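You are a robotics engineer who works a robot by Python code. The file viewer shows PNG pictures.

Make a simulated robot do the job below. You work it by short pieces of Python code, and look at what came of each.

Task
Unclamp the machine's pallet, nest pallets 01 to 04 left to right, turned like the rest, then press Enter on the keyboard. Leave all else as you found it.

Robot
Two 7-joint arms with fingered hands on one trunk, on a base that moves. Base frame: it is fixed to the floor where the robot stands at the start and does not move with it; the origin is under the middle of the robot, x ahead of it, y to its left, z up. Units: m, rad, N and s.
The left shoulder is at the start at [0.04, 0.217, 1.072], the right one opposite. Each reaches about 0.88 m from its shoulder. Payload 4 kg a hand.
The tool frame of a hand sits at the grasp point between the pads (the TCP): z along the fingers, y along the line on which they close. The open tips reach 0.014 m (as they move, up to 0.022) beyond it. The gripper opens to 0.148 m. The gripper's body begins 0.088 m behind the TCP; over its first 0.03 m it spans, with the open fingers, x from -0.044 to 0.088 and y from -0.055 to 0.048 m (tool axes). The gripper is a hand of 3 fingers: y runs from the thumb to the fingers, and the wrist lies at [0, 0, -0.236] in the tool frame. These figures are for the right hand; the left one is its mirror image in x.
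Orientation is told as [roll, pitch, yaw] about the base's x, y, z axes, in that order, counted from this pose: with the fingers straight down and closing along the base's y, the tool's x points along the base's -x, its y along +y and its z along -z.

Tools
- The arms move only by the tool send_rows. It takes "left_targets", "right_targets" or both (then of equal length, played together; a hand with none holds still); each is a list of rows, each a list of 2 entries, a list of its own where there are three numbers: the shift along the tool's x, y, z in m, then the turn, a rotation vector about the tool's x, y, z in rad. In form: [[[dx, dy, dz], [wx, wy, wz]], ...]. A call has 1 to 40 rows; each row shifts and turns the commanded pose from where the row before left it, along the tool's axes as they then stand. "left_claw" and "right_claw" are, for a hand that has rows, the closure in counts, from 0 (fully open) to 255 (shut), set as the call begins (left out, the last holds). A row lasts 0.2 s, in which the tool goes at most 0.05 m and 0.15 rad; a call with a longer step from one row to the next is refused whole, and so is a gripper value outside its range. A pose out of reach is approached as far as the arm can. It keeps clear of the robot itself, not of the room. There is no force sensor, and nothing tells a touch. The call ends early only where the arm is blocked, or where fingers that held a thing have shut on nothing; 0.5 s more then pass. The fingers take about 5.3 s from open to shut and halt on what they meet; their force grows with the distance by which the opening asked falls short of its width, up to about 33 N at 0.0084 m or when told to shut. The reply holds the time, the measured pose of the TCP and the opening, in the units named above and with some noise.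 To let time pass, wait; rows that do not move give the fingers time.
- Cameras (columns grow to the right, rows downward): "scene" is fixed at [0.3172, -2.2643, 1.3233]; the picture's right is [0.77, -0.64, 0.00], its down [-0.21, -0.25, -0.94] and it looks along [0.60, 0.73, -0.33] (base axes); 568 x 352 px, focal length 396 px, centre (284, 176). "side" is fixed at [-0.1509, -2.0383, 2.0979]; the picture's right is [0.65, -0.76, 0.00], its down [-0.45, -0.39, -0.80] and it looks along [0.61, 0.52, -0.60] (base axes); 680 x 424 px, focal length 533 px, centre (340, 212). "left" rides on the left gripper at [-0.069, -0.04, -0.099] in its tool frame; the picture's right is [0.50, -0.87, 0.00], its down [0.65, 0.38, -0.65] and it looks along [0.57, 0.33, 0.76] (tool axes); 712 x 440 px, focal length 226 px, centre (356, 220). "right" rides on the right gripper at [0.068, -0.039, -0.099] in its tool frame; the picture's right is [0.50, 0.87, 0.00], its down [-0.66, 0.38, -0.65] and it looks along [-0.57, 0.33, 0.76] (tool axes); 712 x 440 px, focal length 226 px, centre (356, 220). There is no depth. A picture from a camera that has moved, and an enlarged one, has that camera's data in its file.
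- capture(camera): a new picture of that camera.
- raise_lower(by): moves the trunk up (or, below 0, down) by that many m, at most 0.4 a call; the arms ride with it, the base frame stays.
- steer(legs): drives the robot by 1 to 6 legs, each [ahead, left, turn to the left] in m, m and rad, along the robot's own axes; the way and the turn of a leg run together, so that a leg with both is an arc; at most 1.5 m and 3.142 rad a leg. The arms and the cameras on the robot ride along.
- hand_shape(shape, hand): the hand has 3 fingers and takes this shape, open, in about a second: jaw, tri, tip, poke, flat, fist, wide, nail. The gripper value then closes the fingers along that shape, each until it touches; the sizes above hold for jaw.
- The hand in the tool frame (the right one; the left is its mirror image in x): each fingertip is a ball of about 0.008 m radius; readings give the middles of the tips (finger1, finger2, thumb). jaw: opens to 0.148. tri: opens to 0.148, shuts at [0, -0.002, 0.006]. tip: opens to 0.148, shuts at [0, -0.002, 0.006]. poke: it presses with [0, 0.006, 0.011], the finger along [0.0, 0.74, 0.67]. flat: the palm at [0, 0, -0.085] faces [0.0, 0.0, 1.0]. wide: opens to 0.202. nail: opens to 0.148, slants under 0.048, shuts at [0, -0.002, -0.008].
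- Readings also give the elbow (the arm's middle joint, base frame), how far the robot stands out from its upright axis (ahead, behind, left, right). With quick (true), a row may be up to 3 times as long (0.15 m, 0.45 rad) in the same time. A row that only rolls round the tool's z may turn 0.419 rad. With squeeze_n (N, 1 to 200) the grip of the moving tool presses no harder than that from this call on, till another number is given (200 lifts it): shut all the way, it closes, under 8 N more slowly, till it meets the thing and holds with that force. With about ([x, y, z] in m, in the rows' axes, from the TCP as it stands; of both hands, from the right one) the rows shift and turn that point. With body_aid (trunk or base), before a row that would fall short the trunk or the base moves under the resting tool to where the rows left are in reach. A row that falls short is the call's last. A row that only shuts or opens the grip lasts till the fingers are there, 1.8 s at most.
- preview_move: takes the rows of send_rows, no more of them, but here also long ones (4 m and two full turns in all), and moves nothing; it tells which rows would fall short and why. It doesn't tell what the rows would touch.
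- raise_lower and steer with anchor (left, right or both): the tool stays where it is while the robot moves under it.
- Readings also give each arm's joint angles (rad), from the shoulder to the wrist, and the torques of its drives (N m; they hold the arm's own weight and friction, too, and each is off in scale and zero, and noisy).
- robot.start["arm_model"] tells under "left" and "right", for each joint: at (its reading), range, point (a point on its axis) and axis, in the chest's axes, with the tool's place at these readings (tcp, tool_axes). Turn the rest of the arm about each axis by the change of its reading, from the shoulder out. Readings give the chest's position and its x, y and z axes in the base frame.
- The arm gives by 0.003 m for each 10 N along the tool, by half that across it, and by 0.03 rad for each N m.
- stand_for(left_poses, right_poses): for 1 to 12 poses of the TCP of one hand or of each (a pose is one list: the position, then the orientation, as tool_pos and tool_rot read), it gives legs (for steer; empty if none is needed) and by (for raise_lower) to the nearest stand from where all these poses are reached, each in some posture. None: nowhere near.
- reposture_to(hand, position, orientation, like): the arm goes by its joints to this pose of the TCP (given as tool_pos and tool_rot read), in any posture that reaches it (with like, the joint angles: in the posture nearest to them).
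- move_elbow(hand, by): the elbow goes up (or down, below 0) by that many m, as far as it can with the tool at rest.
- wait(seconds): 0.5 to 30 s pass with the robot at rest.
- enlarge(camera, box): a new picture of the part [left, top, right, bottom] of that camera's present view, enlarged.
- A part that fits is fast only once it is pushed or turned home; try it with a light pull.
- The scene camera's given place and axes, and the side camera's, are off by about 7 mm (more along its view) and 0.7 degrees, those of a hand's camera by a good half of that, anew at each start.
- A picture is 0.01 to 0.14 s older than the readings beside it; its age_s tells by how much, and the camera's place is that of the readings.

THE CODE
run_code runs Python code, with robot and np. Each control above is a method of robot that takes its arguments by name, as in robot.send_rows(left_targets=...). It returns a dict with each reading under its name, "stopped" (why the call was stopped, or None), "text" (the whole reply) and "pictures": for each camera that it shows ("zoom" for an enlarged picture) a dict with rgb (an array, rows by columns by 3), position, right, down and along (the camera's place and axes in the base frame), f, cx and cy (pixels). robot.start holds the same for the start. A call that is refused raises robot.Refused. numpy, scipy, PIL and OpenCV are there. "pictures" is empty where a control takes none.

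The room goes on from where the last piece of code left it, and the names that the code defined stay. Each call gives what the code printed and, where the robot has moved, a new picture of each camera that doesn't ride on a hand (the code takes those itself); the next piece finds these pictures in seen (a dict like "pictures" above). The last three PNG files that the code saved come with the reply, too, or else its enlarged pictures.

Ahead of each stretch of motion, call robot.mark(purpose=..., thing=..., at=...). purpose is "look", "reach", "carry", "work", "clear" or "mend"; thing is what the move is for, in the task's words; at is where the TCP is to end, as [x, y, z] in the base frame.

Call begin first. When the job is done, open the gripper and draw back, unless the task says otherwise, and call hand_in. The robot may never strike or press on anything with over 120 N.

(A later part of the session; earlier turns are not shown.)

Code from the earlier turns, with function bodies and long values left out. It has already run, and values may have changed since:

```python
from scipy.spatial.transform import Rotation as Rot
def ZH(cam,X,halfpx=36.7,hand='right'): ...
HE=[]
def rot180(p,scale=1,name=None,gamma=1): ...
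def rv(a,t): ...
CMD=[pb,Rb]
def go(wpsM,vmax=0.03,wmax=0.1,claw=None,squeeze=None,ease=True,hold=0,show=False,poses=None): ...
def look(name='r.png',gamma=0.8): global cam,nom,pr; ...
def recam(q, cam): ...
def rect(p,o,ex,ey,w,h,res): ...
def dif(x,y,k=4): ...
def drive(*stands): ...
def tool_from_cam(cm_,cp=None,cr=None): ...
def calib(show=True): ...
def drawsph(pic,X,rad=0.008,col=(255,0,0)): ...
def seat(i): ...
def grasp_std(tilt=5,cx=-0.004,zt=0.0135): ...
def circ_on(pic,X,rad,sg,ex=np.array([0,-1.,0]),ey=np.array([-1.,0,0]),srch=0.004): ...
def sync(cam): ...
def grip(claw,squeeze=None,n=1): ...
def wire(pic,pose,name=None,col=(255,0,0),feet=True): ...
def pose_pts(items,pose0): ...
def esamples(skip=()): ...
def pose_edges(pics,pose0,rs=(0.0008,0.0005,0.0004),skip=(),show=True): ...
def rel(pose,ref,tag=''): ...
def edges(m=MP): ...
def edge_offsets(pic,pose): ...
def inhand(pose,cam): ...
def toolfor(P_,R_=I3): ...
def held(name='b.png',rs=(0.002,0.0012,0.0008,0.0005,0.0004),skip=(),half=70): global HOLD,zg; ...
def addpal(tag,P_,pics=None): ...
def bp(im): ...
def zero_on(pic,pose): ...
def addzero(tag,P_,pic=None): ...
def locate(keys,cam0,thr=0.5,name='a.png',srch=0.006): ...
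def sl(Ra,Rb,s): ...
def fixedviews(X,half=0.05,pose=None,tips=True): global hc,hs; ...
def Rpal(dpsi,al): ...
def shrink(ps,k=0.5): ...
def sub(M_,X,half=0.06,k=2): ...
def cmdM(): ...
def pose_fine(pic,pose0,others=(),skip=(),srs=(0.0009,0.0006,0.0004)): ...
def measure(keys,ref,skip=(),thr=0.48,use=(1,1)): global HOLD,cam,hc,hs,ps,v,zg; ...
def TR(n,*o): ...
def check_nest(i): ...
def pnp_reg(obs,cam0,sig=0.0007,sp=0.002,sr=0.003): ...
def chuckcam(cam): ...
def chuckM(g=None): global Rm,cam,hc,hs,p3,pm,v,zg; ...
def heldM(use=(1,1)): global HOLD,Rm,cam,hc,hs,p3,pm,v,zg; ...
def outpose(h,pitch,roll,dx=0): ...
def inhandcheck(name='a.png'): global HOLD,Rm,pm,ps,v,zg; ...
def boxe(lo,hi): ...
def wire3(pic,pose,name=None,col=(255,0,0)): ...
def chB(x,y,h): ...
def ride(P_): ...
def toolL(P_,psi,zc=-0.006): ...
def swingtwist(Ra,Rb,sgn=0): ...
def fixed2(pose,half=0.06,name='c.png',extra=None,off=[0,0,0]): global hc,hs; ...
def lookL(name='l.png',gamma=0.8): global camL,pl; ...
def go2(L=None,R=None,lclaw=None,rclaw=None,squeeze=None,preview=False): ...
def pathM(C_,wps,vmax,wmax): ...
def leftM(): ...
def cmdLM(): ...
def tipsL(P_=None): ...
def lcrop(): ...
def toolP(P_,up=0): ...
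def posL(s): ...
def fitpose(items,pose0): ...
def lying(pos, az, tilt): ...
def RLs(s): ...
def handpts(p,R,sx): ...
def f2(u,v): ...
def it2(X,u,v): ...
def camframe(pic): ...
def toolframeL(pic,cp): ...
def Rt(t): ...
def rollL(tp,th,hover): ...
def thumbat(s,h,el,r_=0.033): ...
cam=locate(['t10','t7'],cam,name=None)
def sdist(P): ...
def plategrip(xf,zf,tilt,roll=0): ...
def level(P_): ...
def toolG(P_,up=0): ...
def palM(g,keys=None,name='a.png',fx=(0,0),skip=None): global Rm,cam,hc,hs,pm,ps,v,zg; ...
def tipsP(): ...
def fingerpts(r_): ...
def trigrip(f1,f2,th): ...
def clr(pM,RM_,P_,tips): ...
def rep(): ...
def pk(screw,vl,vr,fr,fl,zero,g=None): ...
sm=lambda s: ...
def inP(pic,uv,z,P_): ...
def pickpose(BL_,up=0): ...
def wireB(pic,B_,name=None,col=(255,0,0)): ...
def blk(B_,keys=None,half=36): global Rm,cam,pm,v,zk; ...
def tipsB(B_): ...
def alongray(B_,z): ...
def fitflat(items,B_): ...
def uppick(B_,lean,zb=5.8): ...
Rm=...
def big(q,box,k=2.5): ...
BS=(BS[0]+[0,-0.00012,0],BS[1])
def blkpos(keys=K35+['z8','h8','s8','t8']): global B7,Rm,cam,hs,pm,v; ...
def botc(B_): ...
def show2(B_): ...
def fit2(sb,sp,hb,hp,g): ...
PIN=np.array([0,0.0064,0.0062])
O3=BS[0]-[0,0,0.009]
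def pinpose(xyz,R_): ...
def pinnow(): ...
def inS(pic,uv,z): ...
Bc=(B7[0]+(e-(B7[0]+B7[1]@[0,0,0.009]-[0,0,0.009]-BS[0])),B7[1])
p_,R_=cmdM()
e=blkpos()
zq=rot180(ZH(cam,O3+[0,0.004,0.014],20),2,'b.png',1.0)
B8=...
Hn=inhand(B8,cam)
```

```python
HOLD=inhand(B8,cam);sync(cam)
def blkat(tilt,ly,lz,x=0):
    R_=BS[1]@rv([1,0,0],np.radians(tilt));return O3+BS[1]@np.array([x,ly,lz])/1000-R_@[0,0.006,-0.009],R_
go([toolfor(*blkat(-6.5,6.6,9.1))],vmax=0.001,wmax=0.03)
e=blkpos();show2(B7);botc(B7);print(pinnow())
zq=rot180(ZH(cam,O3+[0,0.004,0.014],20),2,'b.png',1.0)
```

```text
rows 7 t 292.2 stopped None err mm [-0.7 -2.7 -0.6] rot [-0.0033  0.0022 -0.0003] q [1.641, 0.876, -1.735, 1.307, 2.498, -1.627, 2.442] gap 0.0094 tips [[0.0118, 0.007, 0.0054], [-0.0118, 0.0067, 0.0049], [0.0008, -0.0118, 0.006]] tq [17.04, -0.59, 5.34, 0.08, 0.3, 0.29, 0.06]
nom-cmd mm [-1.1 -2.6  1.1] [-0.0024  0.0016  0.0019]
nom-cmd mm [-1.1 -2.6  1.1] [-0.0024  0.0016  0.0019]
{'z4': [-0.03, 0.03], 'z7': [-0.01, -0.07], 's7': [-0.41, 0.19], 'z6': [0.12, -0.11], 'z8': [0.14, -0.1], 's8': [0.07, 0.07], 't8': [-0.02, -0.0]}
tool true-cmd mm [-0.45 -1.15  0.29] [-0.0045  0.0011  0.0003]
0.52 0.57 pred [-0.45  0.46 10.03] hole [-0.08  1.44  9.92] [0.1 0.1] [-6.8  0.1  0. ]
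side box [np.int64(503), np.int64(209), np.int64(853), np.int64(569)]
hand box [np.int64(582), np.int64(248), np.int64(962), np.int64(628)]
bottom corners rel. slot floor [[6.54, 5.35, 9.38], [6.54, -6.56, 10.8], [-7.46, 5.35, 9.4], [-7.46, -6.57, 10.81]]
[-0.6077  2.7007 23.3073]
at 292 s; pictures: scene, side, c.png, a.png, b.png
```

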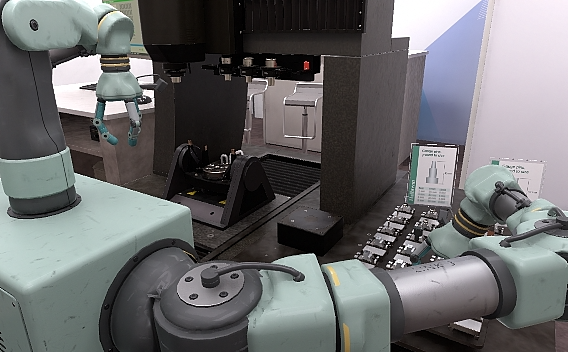

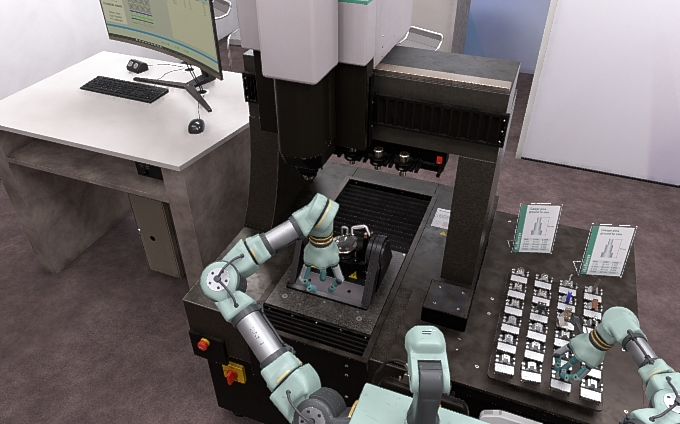

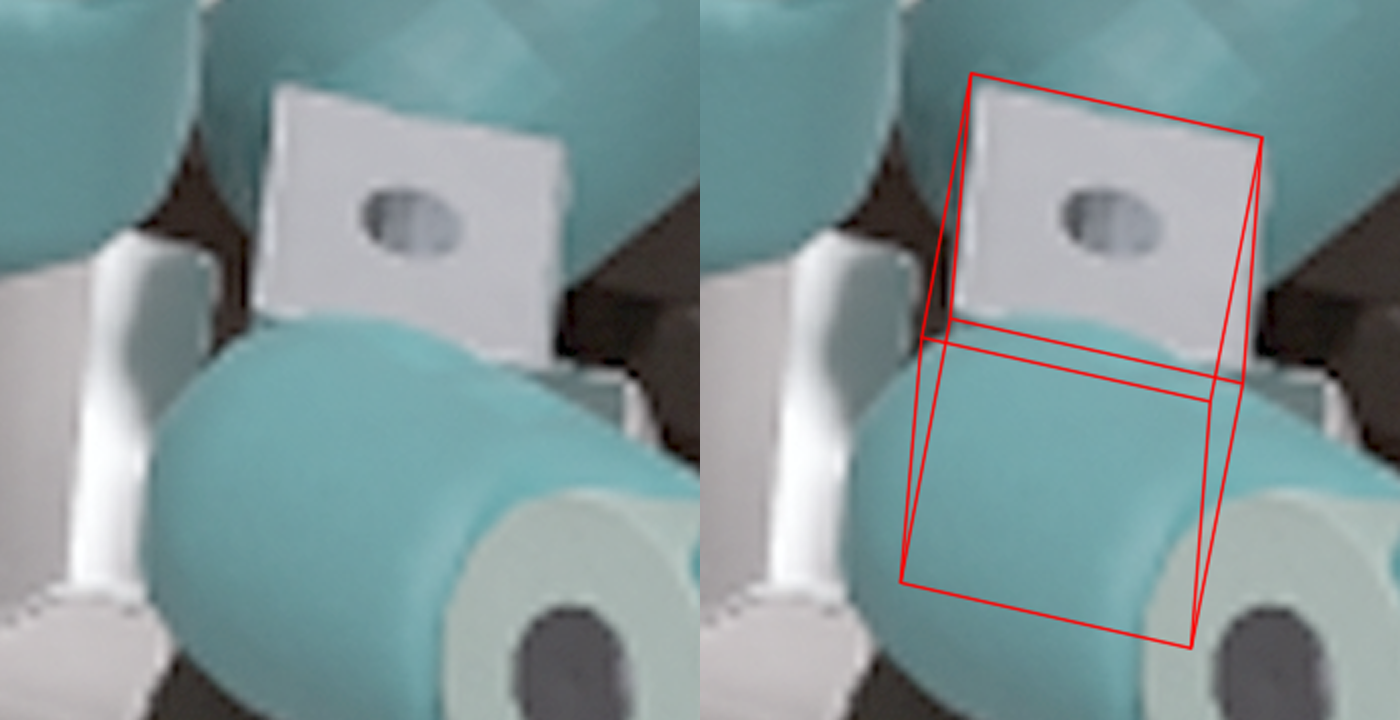

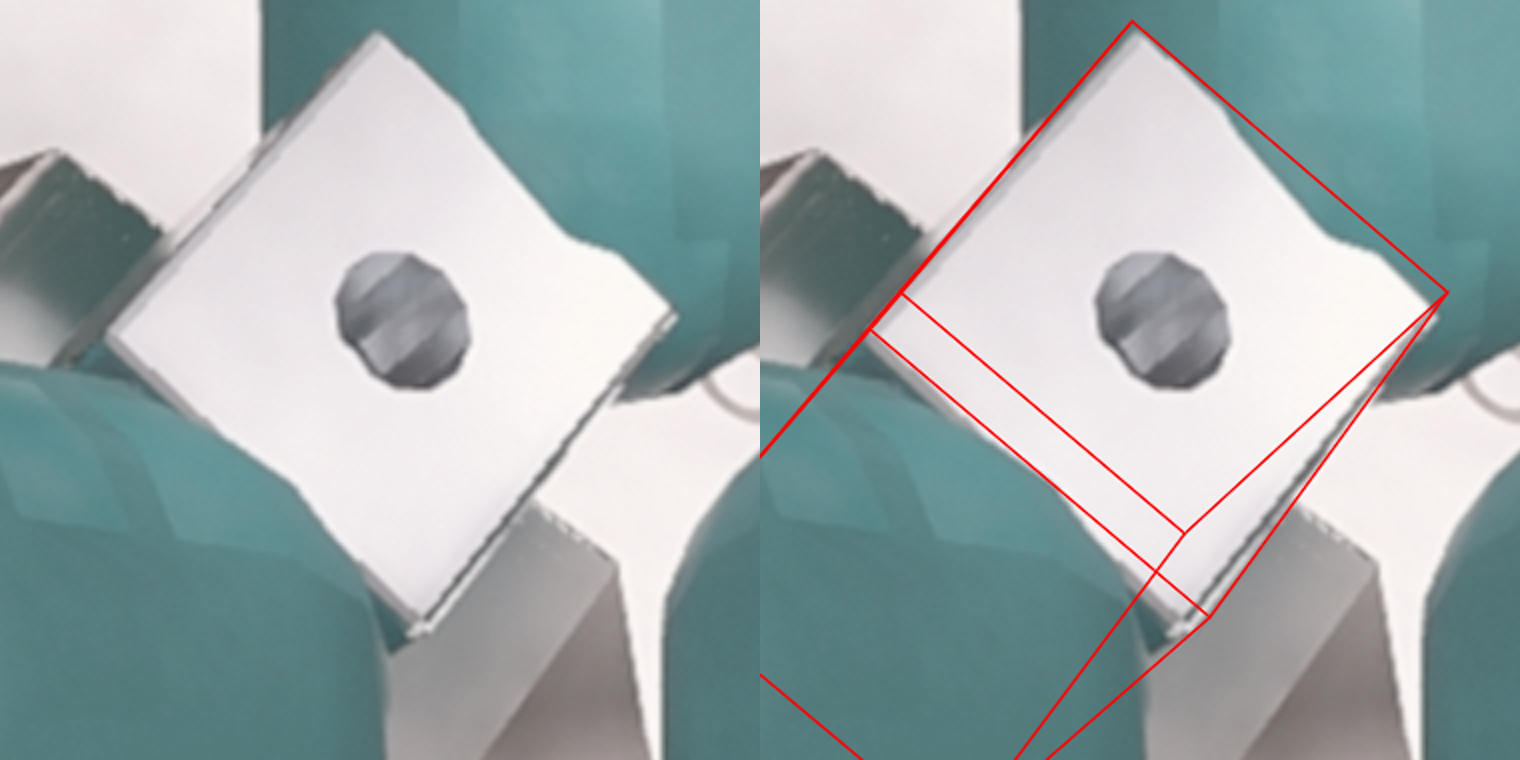

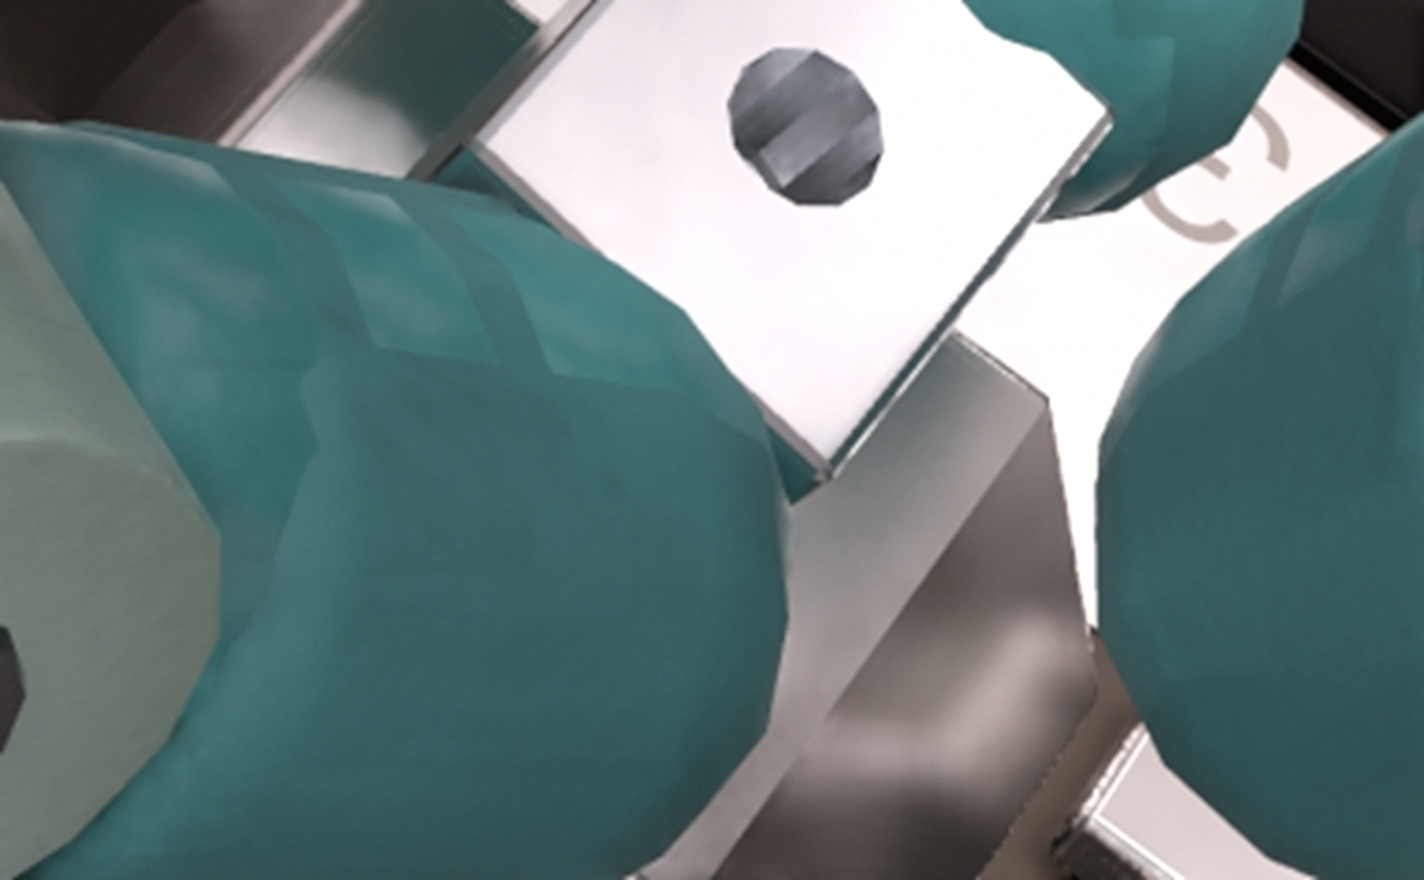

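```python
B8=fit2((503,209),[((7,6,9),(274,78)),((7,-6,9),(567,136)),((-7,6,9),(250,322)),((0,0,9),(413,222)),((-7,-6,9),(546,378))],(582,248),[((-7,-6,9),(377,24)),((7,-6,9),(100,336)),((7,6,9),(425,633)),((-7,6,9),(683,314)),((0,0,9),(403,321))],B7)
show2(B8)
Hn=inhand(B8,cam)
print('in-hand now',Hn[0]*1000,np.degrees(Rot.from_matrix(Hn[1]).as_euler('xyz')))
```

```text
res [ 0. -1. -1. -0. -1. -4. -3.  1. -2. -2. -1. -0.  0. -2.  1.  0. -2. -3. -1. -0. -3.  1. -1. -0.]
[-0.3868 -0.0343  9.9151] [-9.6157  1.7654 -1.1651] [[11.4, 1.4, 5.0], [-12.2, 0.7, 5.8], [0.0, 17.4, 14.4]]
bottom corners rel. slot floor [[6.44, 4.22, 8.85], [6.22, -7.61, 10.86], [-7.55, 4.53, 9.23], [-7.77, -7.3, 11.24]]
side box [np.int64(509), np.int64(211), np.int64(859), np.int64(571)]
hand box [np.int64(575), np.int64(245), np.int64(955), np.int64(625)]
in-hand now [ 0.419 10.557  9.26 ] [148.7479   1.2901   1.0678]
at 292 s; pictures: c.png, a.png
```

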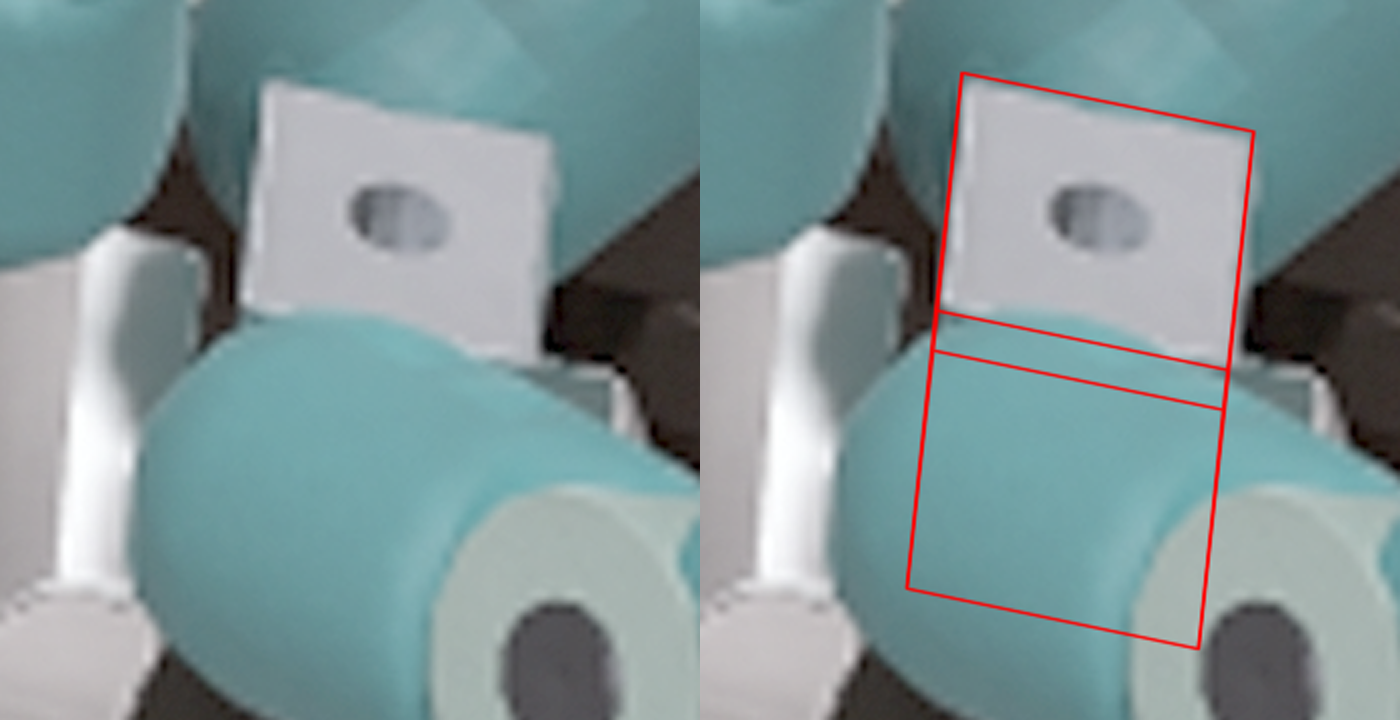

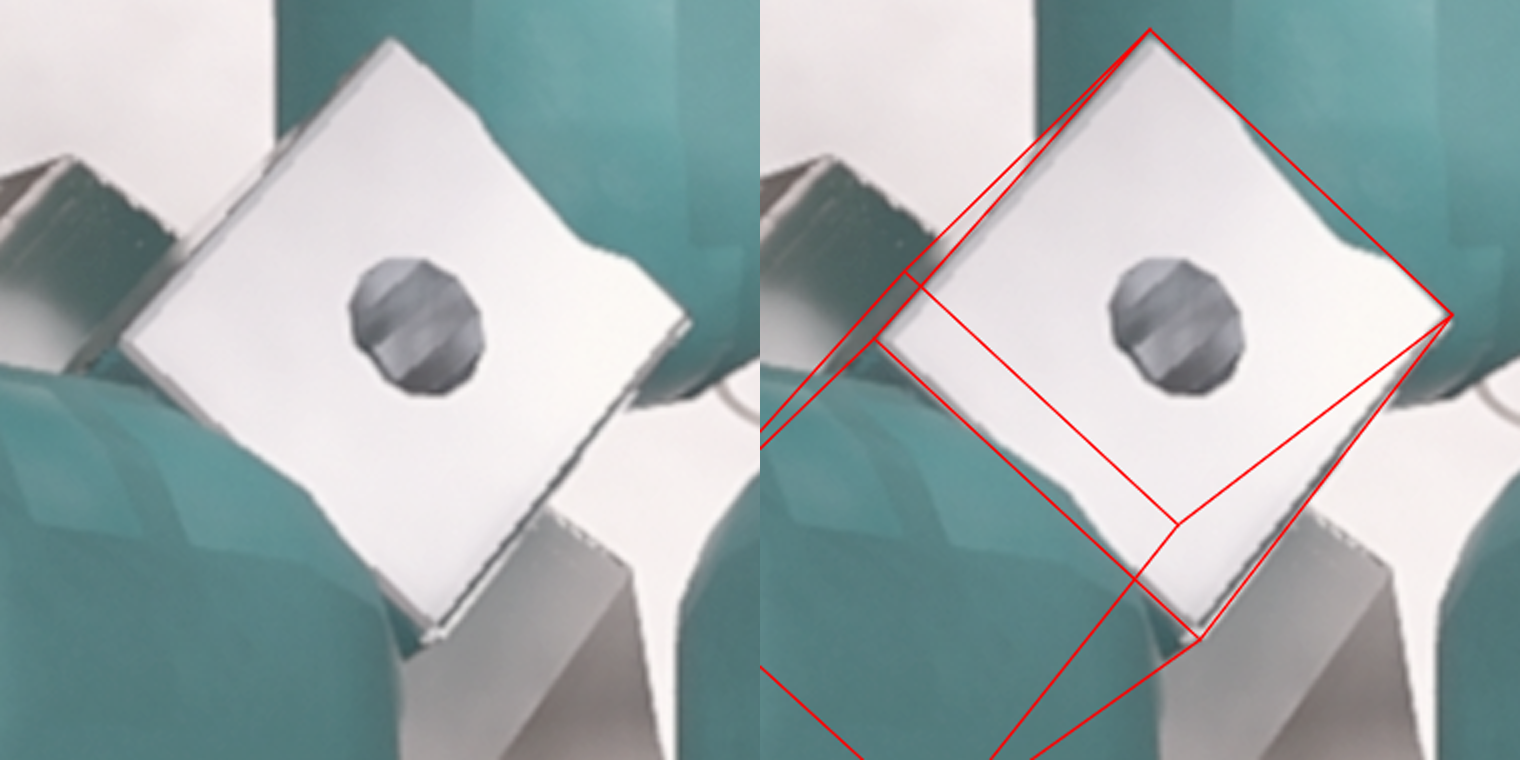

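```python
HOLD=inhand(B8,cam)
def relp(d,roll=0,yaw=0,base=None):
    p_,R_=cmdM() if base is None else base;Rn=rv([0,0,1],np.radians(yaw))@rv([1,0,0],np.radians(roll))@R_;return p_+R_@PIN+np.array(d)/1000-Rn@PIN,Rn
go([relp([0.2,1.3,-0.1],4.5,0.8)],vmax=0.001,wmax=0.03)
e=blkpos();show2(B7);botc(B7);print(pinnow())
zq=rot180(ZH(cam,O3+[0,-0.002,0.016],20),2,'b.png',1.0)
```

```text
rows 5 t 293.5 stopped None err mm [-0.9 -2.4 -0.7] rot [-0.004   0.0038 -0.0064] q [1.607, 0.887, -1.702, 1.265, 2.56, -1.628, 2.372] gap 0.0095 tips [[0.0118, 0.007, 0.0054], [-0.0118, 0.0067, 0.0049], [0.0008, -0.0118, 0.006]] tq [16.09, -0.33, 5.99, 0.1, 0.61, 0.35, -0.01]
nom-cmd mm [-0.6 -2.8  1.2] [-0.0033  0.0007 -0.0058]
nom-cmd mm [-0.6 -2.8  1.2] [-0.0033  0.0007 -0.0058]
{'z4': [-0.04, 0.02], 'h7': [0.22, -0.45], 'z7': [-0.03, -0.0], 's7': [-0.51, 0.24], 'z6': [0.11, -0.01], 'z8': [0.02, -0.05], 's8': [0.02, 0.13], 't8': [0.01, -0.02]}
tool true-cmd mm [ 0.26 -0.93  0.36] [-0.005   0.0024 -0.0048]
0.6 0.6 pred [0.51 1.83 9.69] hole [0.6  2.78 9.57] [0.02 0.02] [-5.2  1.9 -0.6]
side box [np.int64(502), np.int64(208), np.int64(852), np.int64(568)]
hand box [np.int64(583), np.int64(255), np.int64(963), np.int64(635)]
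bottom corners rel. slot floor [[7.25, 6.92, 8.97], [7.14, -5.04, 10.05], [-6.74, 7.08, 9.4], [-6.85, -4.87, 10.49]]
[ 0.2701  4.2099 23.2789]
at 294 s; pictures: scene, side, c.png, a.png, b.png
```

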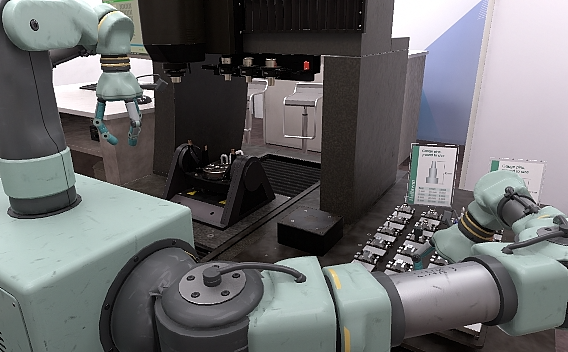

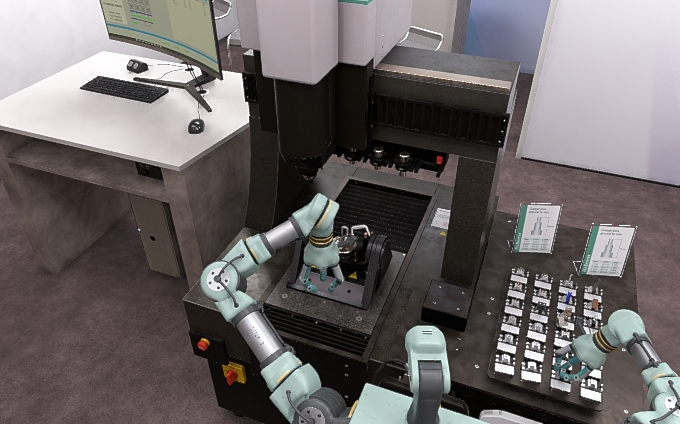

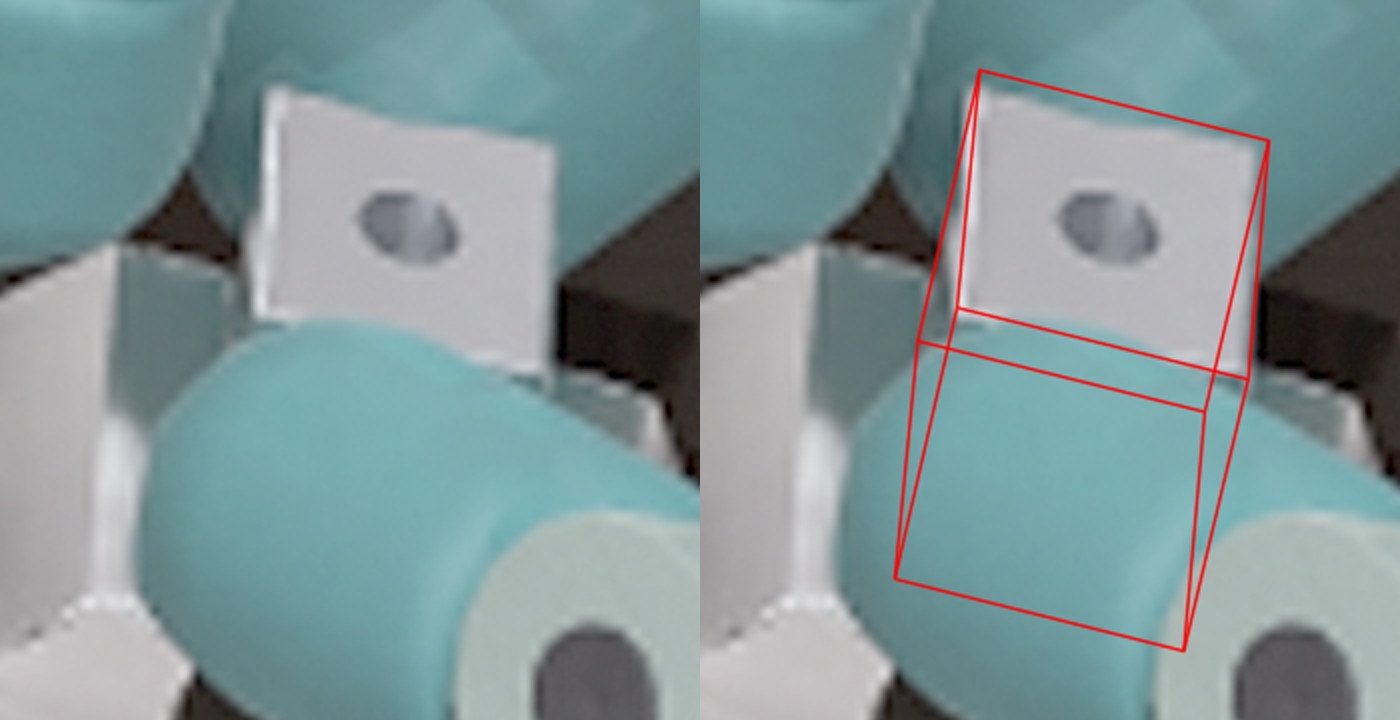

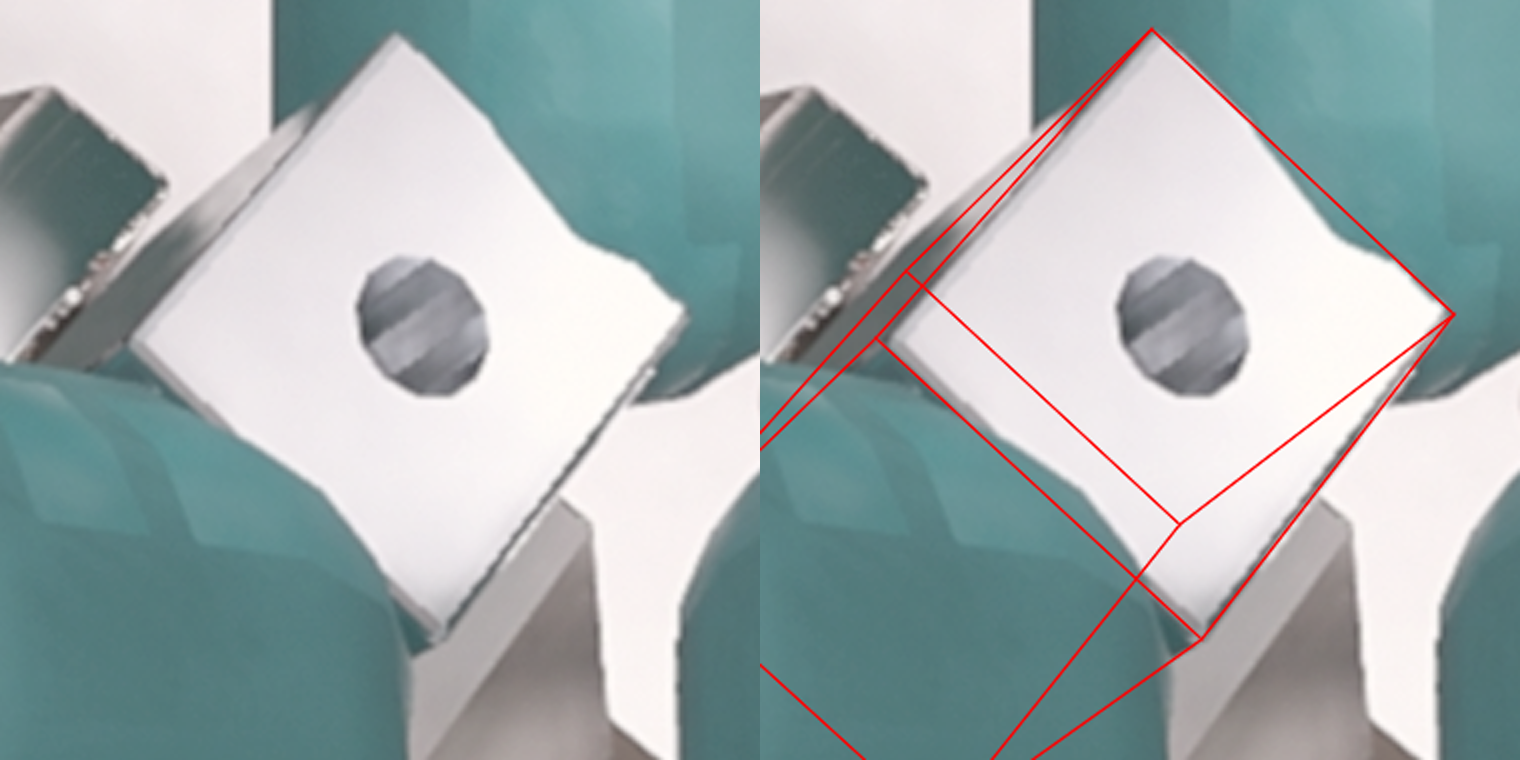

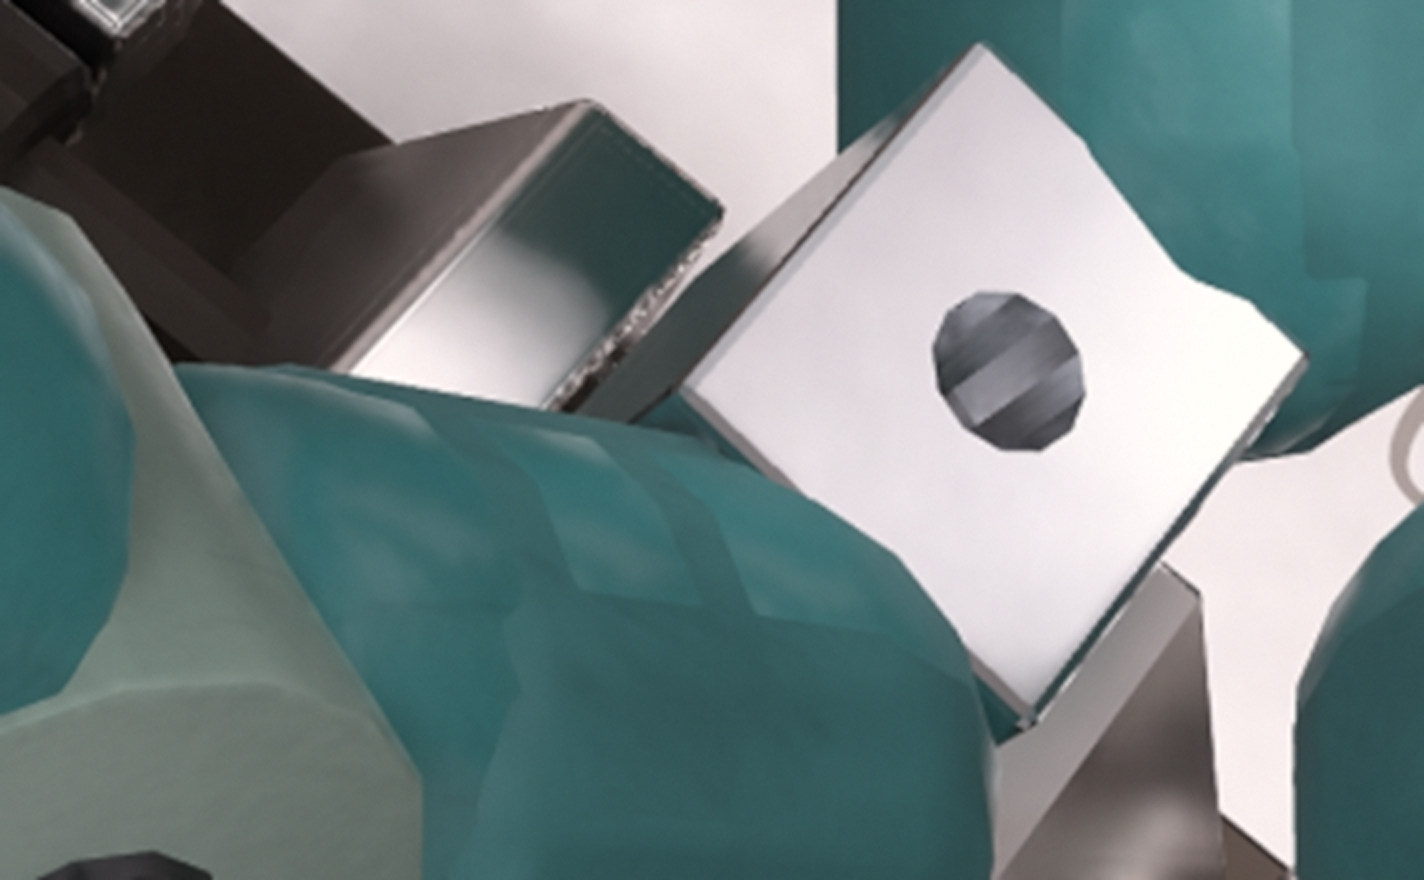

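```python
go([relp([0,-0.2,-1.5],0.5),relp([0,-1.5,-4.5],2.5)],vmax=0.001,wmax=0.03)
e=blkpos();show2(B7);botc(B7);print(pinnow())
zq=rot180(ZH(cam,O3+[0,-0.002,0.012],24),2,'b.png',1.0)
```

```text
rows 7 t 295.5 stopped None err mm [ 0.8 -2.8 -1.3] rot [-0.0036  0.0024  0.0018] q [1.578, 0.894, -1.679, 1.236, 2.592, -1.625, 2.32] gap 0.0095 tips [[0.0124, 0.0058, 0.0053], [-0.0118, 0.0067, 0.0049], [0.0008, -0.0118, 0.006]] tq [16.86, -0.32, 5.93, -0.03, 0.49, 0.28, 0.08]
nom-cmd mm [-0.1 -1.5 -0.6] [-0.0031  0.0007  0.0002]
nom-cmd mm [-0.1 -1.5 -0.6] [-0.0031  0.0007  0.0002]
{'z4': [-0.02, 0.02], 'z7': [-0.02, -0.03], 's7': [-0.44, 0.16], 'z6': [0.12, -0.13], 'z8': [0.1, -0.07], 's8': [0.08, 0.07], 't8': [-0.0, -0.02]}
tool true-cmd mm [ 0.73 -0.88  0.1 ] [-0.0039 -0.0008 -0.    ]
0.62 0.65 pred [1.04 0.6  4.82] hole [0.87 1.01 5.26] [0.01 0.01] [-2.6  1.7 -0.3]
side box [np.int64(504), np.int64(209), np.int64(854), np.int64(569)]
hand box [np.int64(578), np.int64(231), np.int64(958), np.int64(611)]
bottom corners rel. slot floor [[7.8, 6.16, 4.35], [7.75, -5.83, 4.9], [-6.19, 6.23, 4.76], [-6.25, -5.75, 5.3]]
[ 0.7825  2.7747 18.5092]
at 295 s; pictures: scene, side, c.png, a.png, b.png
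```

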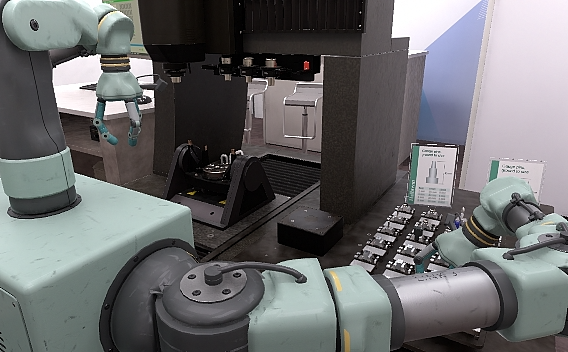

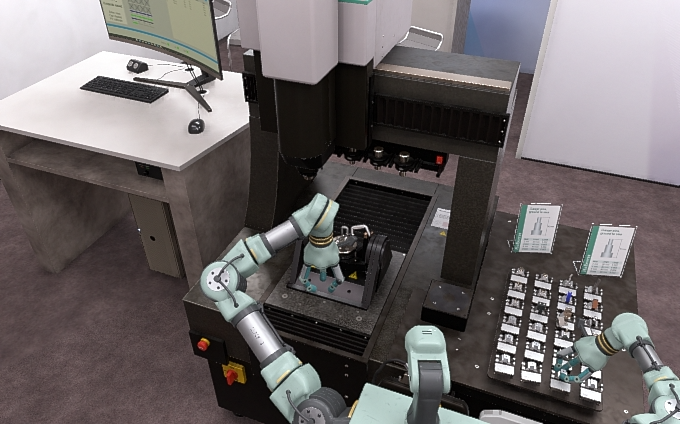

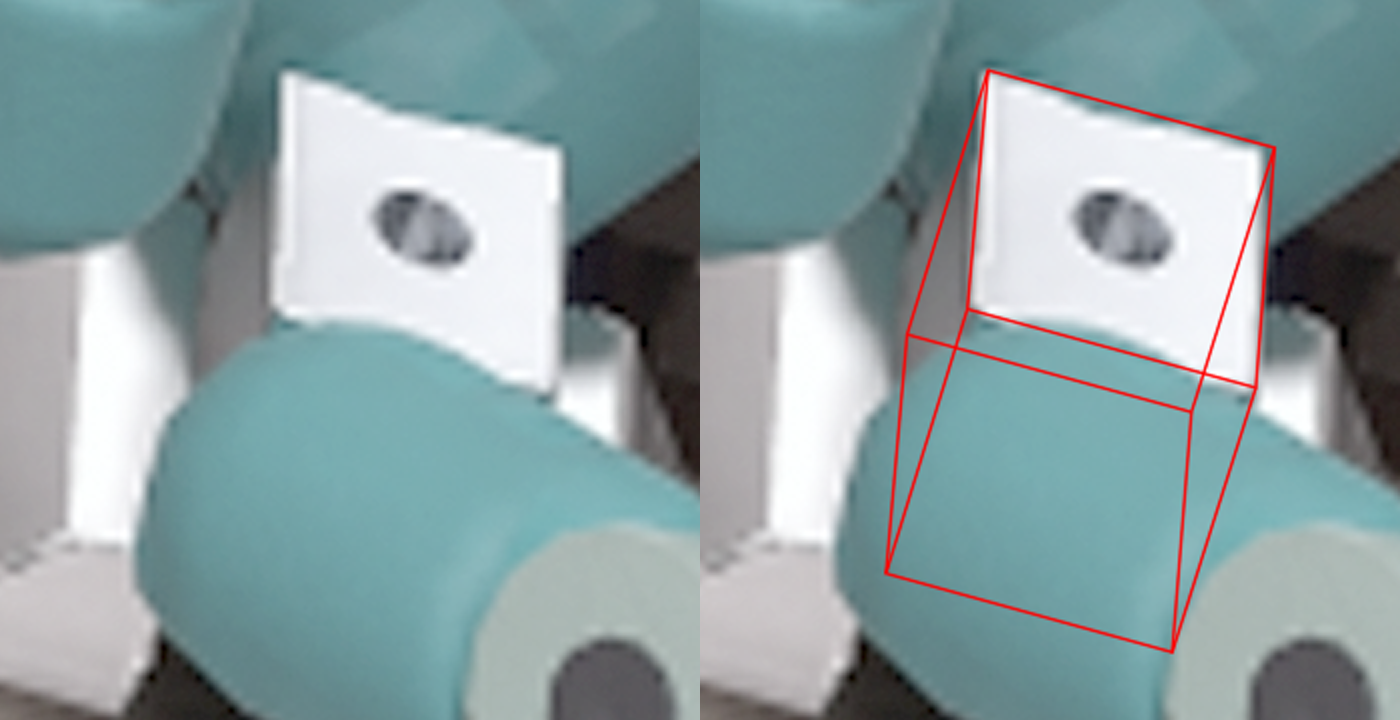

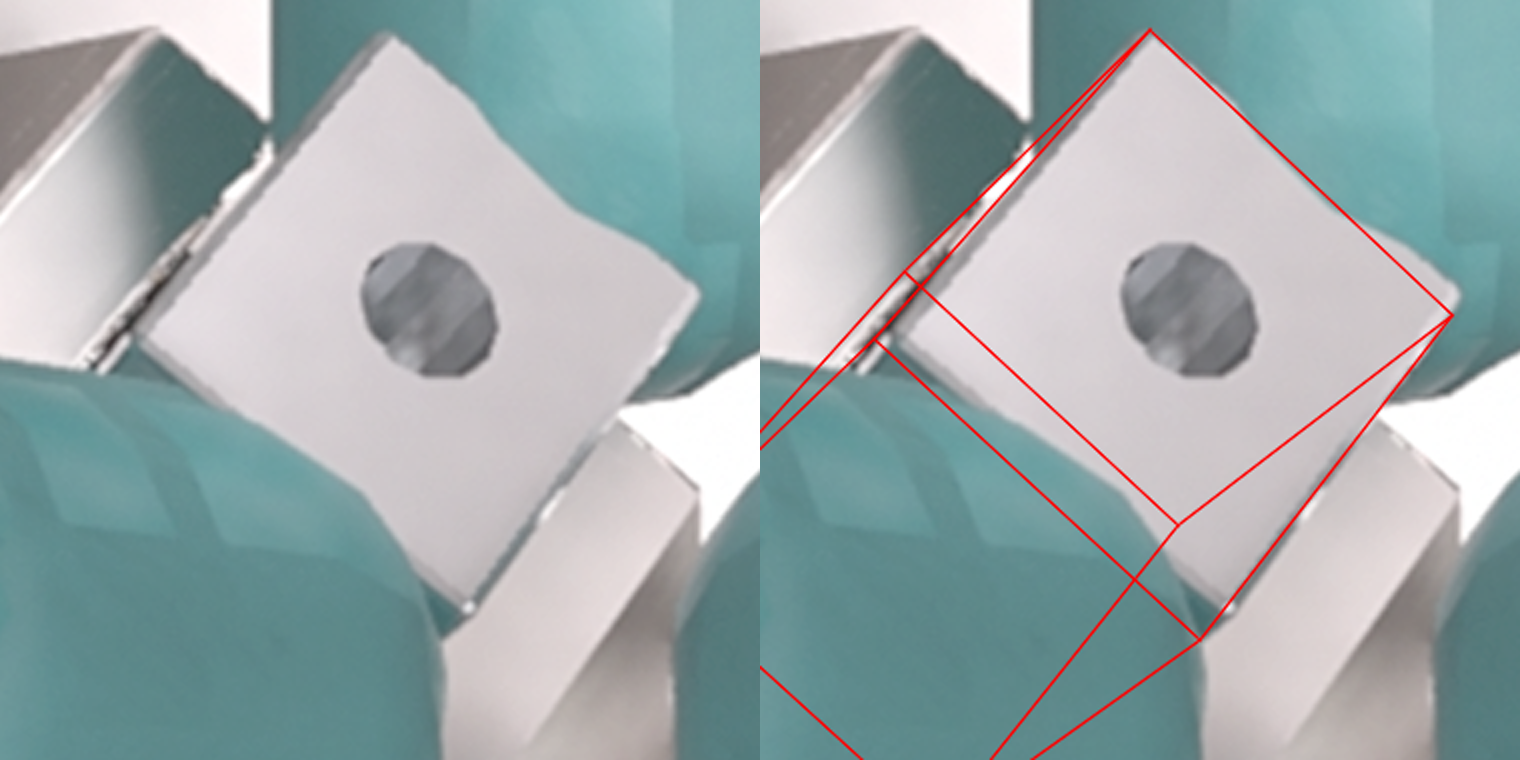

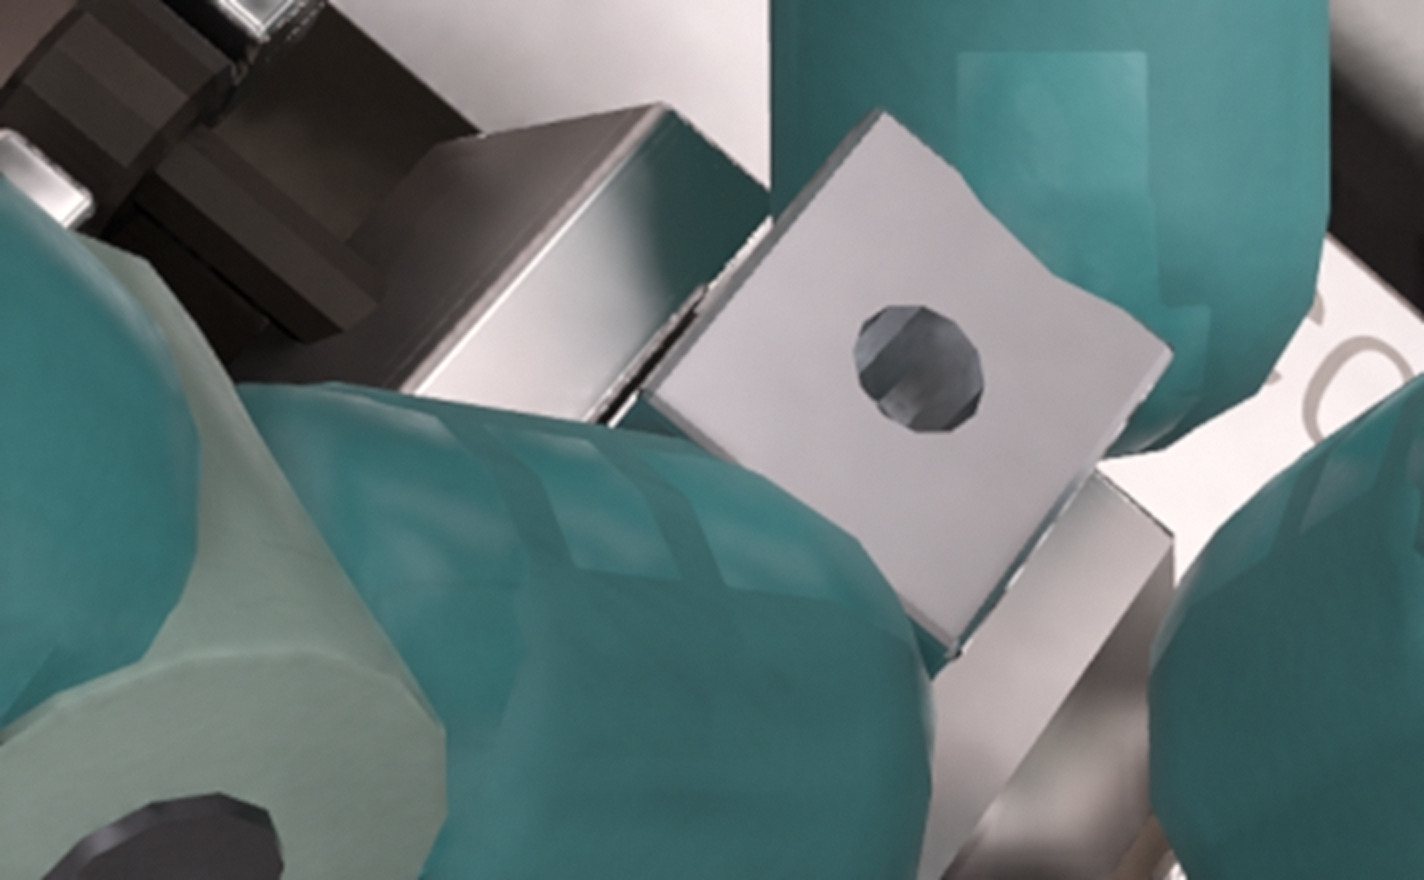

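```python
robot.mark(purpose='clear',thing='workpiece block of pallet 03',at=CMD[0].tolist())
go([relp([-0.5,0.2,-0.4])],vmax=0.001,claw=210,hold=1)
v=look(None);pm,Rm=tool_from_cam(cam);HOLD=(Rm.T@(BS[0]-pm),Rm.T@BS[1])
e=blkpos();print(pinnow(),tipsB(BS))
```

```text
rows 4 t 297.3 stopped None err mm [-0.  -2.6  1.1] rot [-0.0016 -0.0006 -0.0003] q [1.578, 0.895, -1.679, 1.241, 2.592, -1.625, 2.321] gap 0.0253 tips [[0.0134, 0.0102, 0.0041], [-0.0118, 0.0111, 0.0038], [0.0012, -0.0208, 0.0062]] tq [15.93, 0.61, 5.41, -0.89, 0.07, -0.12, -0.07]
nom-cmd mm [-0.4 -0.6  2.3] [-0.0022  0.0001 -0.0006]
nom-cmd mm [-0.4 -0.6  2.3] [-0.0022  0.0001 -0.0006]
nom-cmd mm [-0.4 -0.6  2.3] [-0.0022  0.0001 -0.0006]
{'z4': [0.05, 0.05], 's4': [-0.28, 0.0], 'z7': [0.02, -0.03], 's7': [-0.42, 0.18], 'z6': [0.14, -0.11], 'z8': [0.16, -0.09], 's8': [0.12, 0.06], 't8': [0.01, -0.04]}
tool true-cmd mm [ 0.45 -0.65  1.64] [-0.0038 -0.002  -0.0005]
0.15 0.17 pred [ 0.65 -0.   -0.99] hole [ 2.67  1.97 -1.01] [0.07 0.07] [-0.1 -0.1  0. ]
[ 0.0143  3.2007 19.6564] [[13.5, -0.9, 10.2], [-11.7, -2.3, 11.0], [1.2, 27.1, 23.7]]
at 297 s; pictures: scene, side, b.png, a.png, c.png
```

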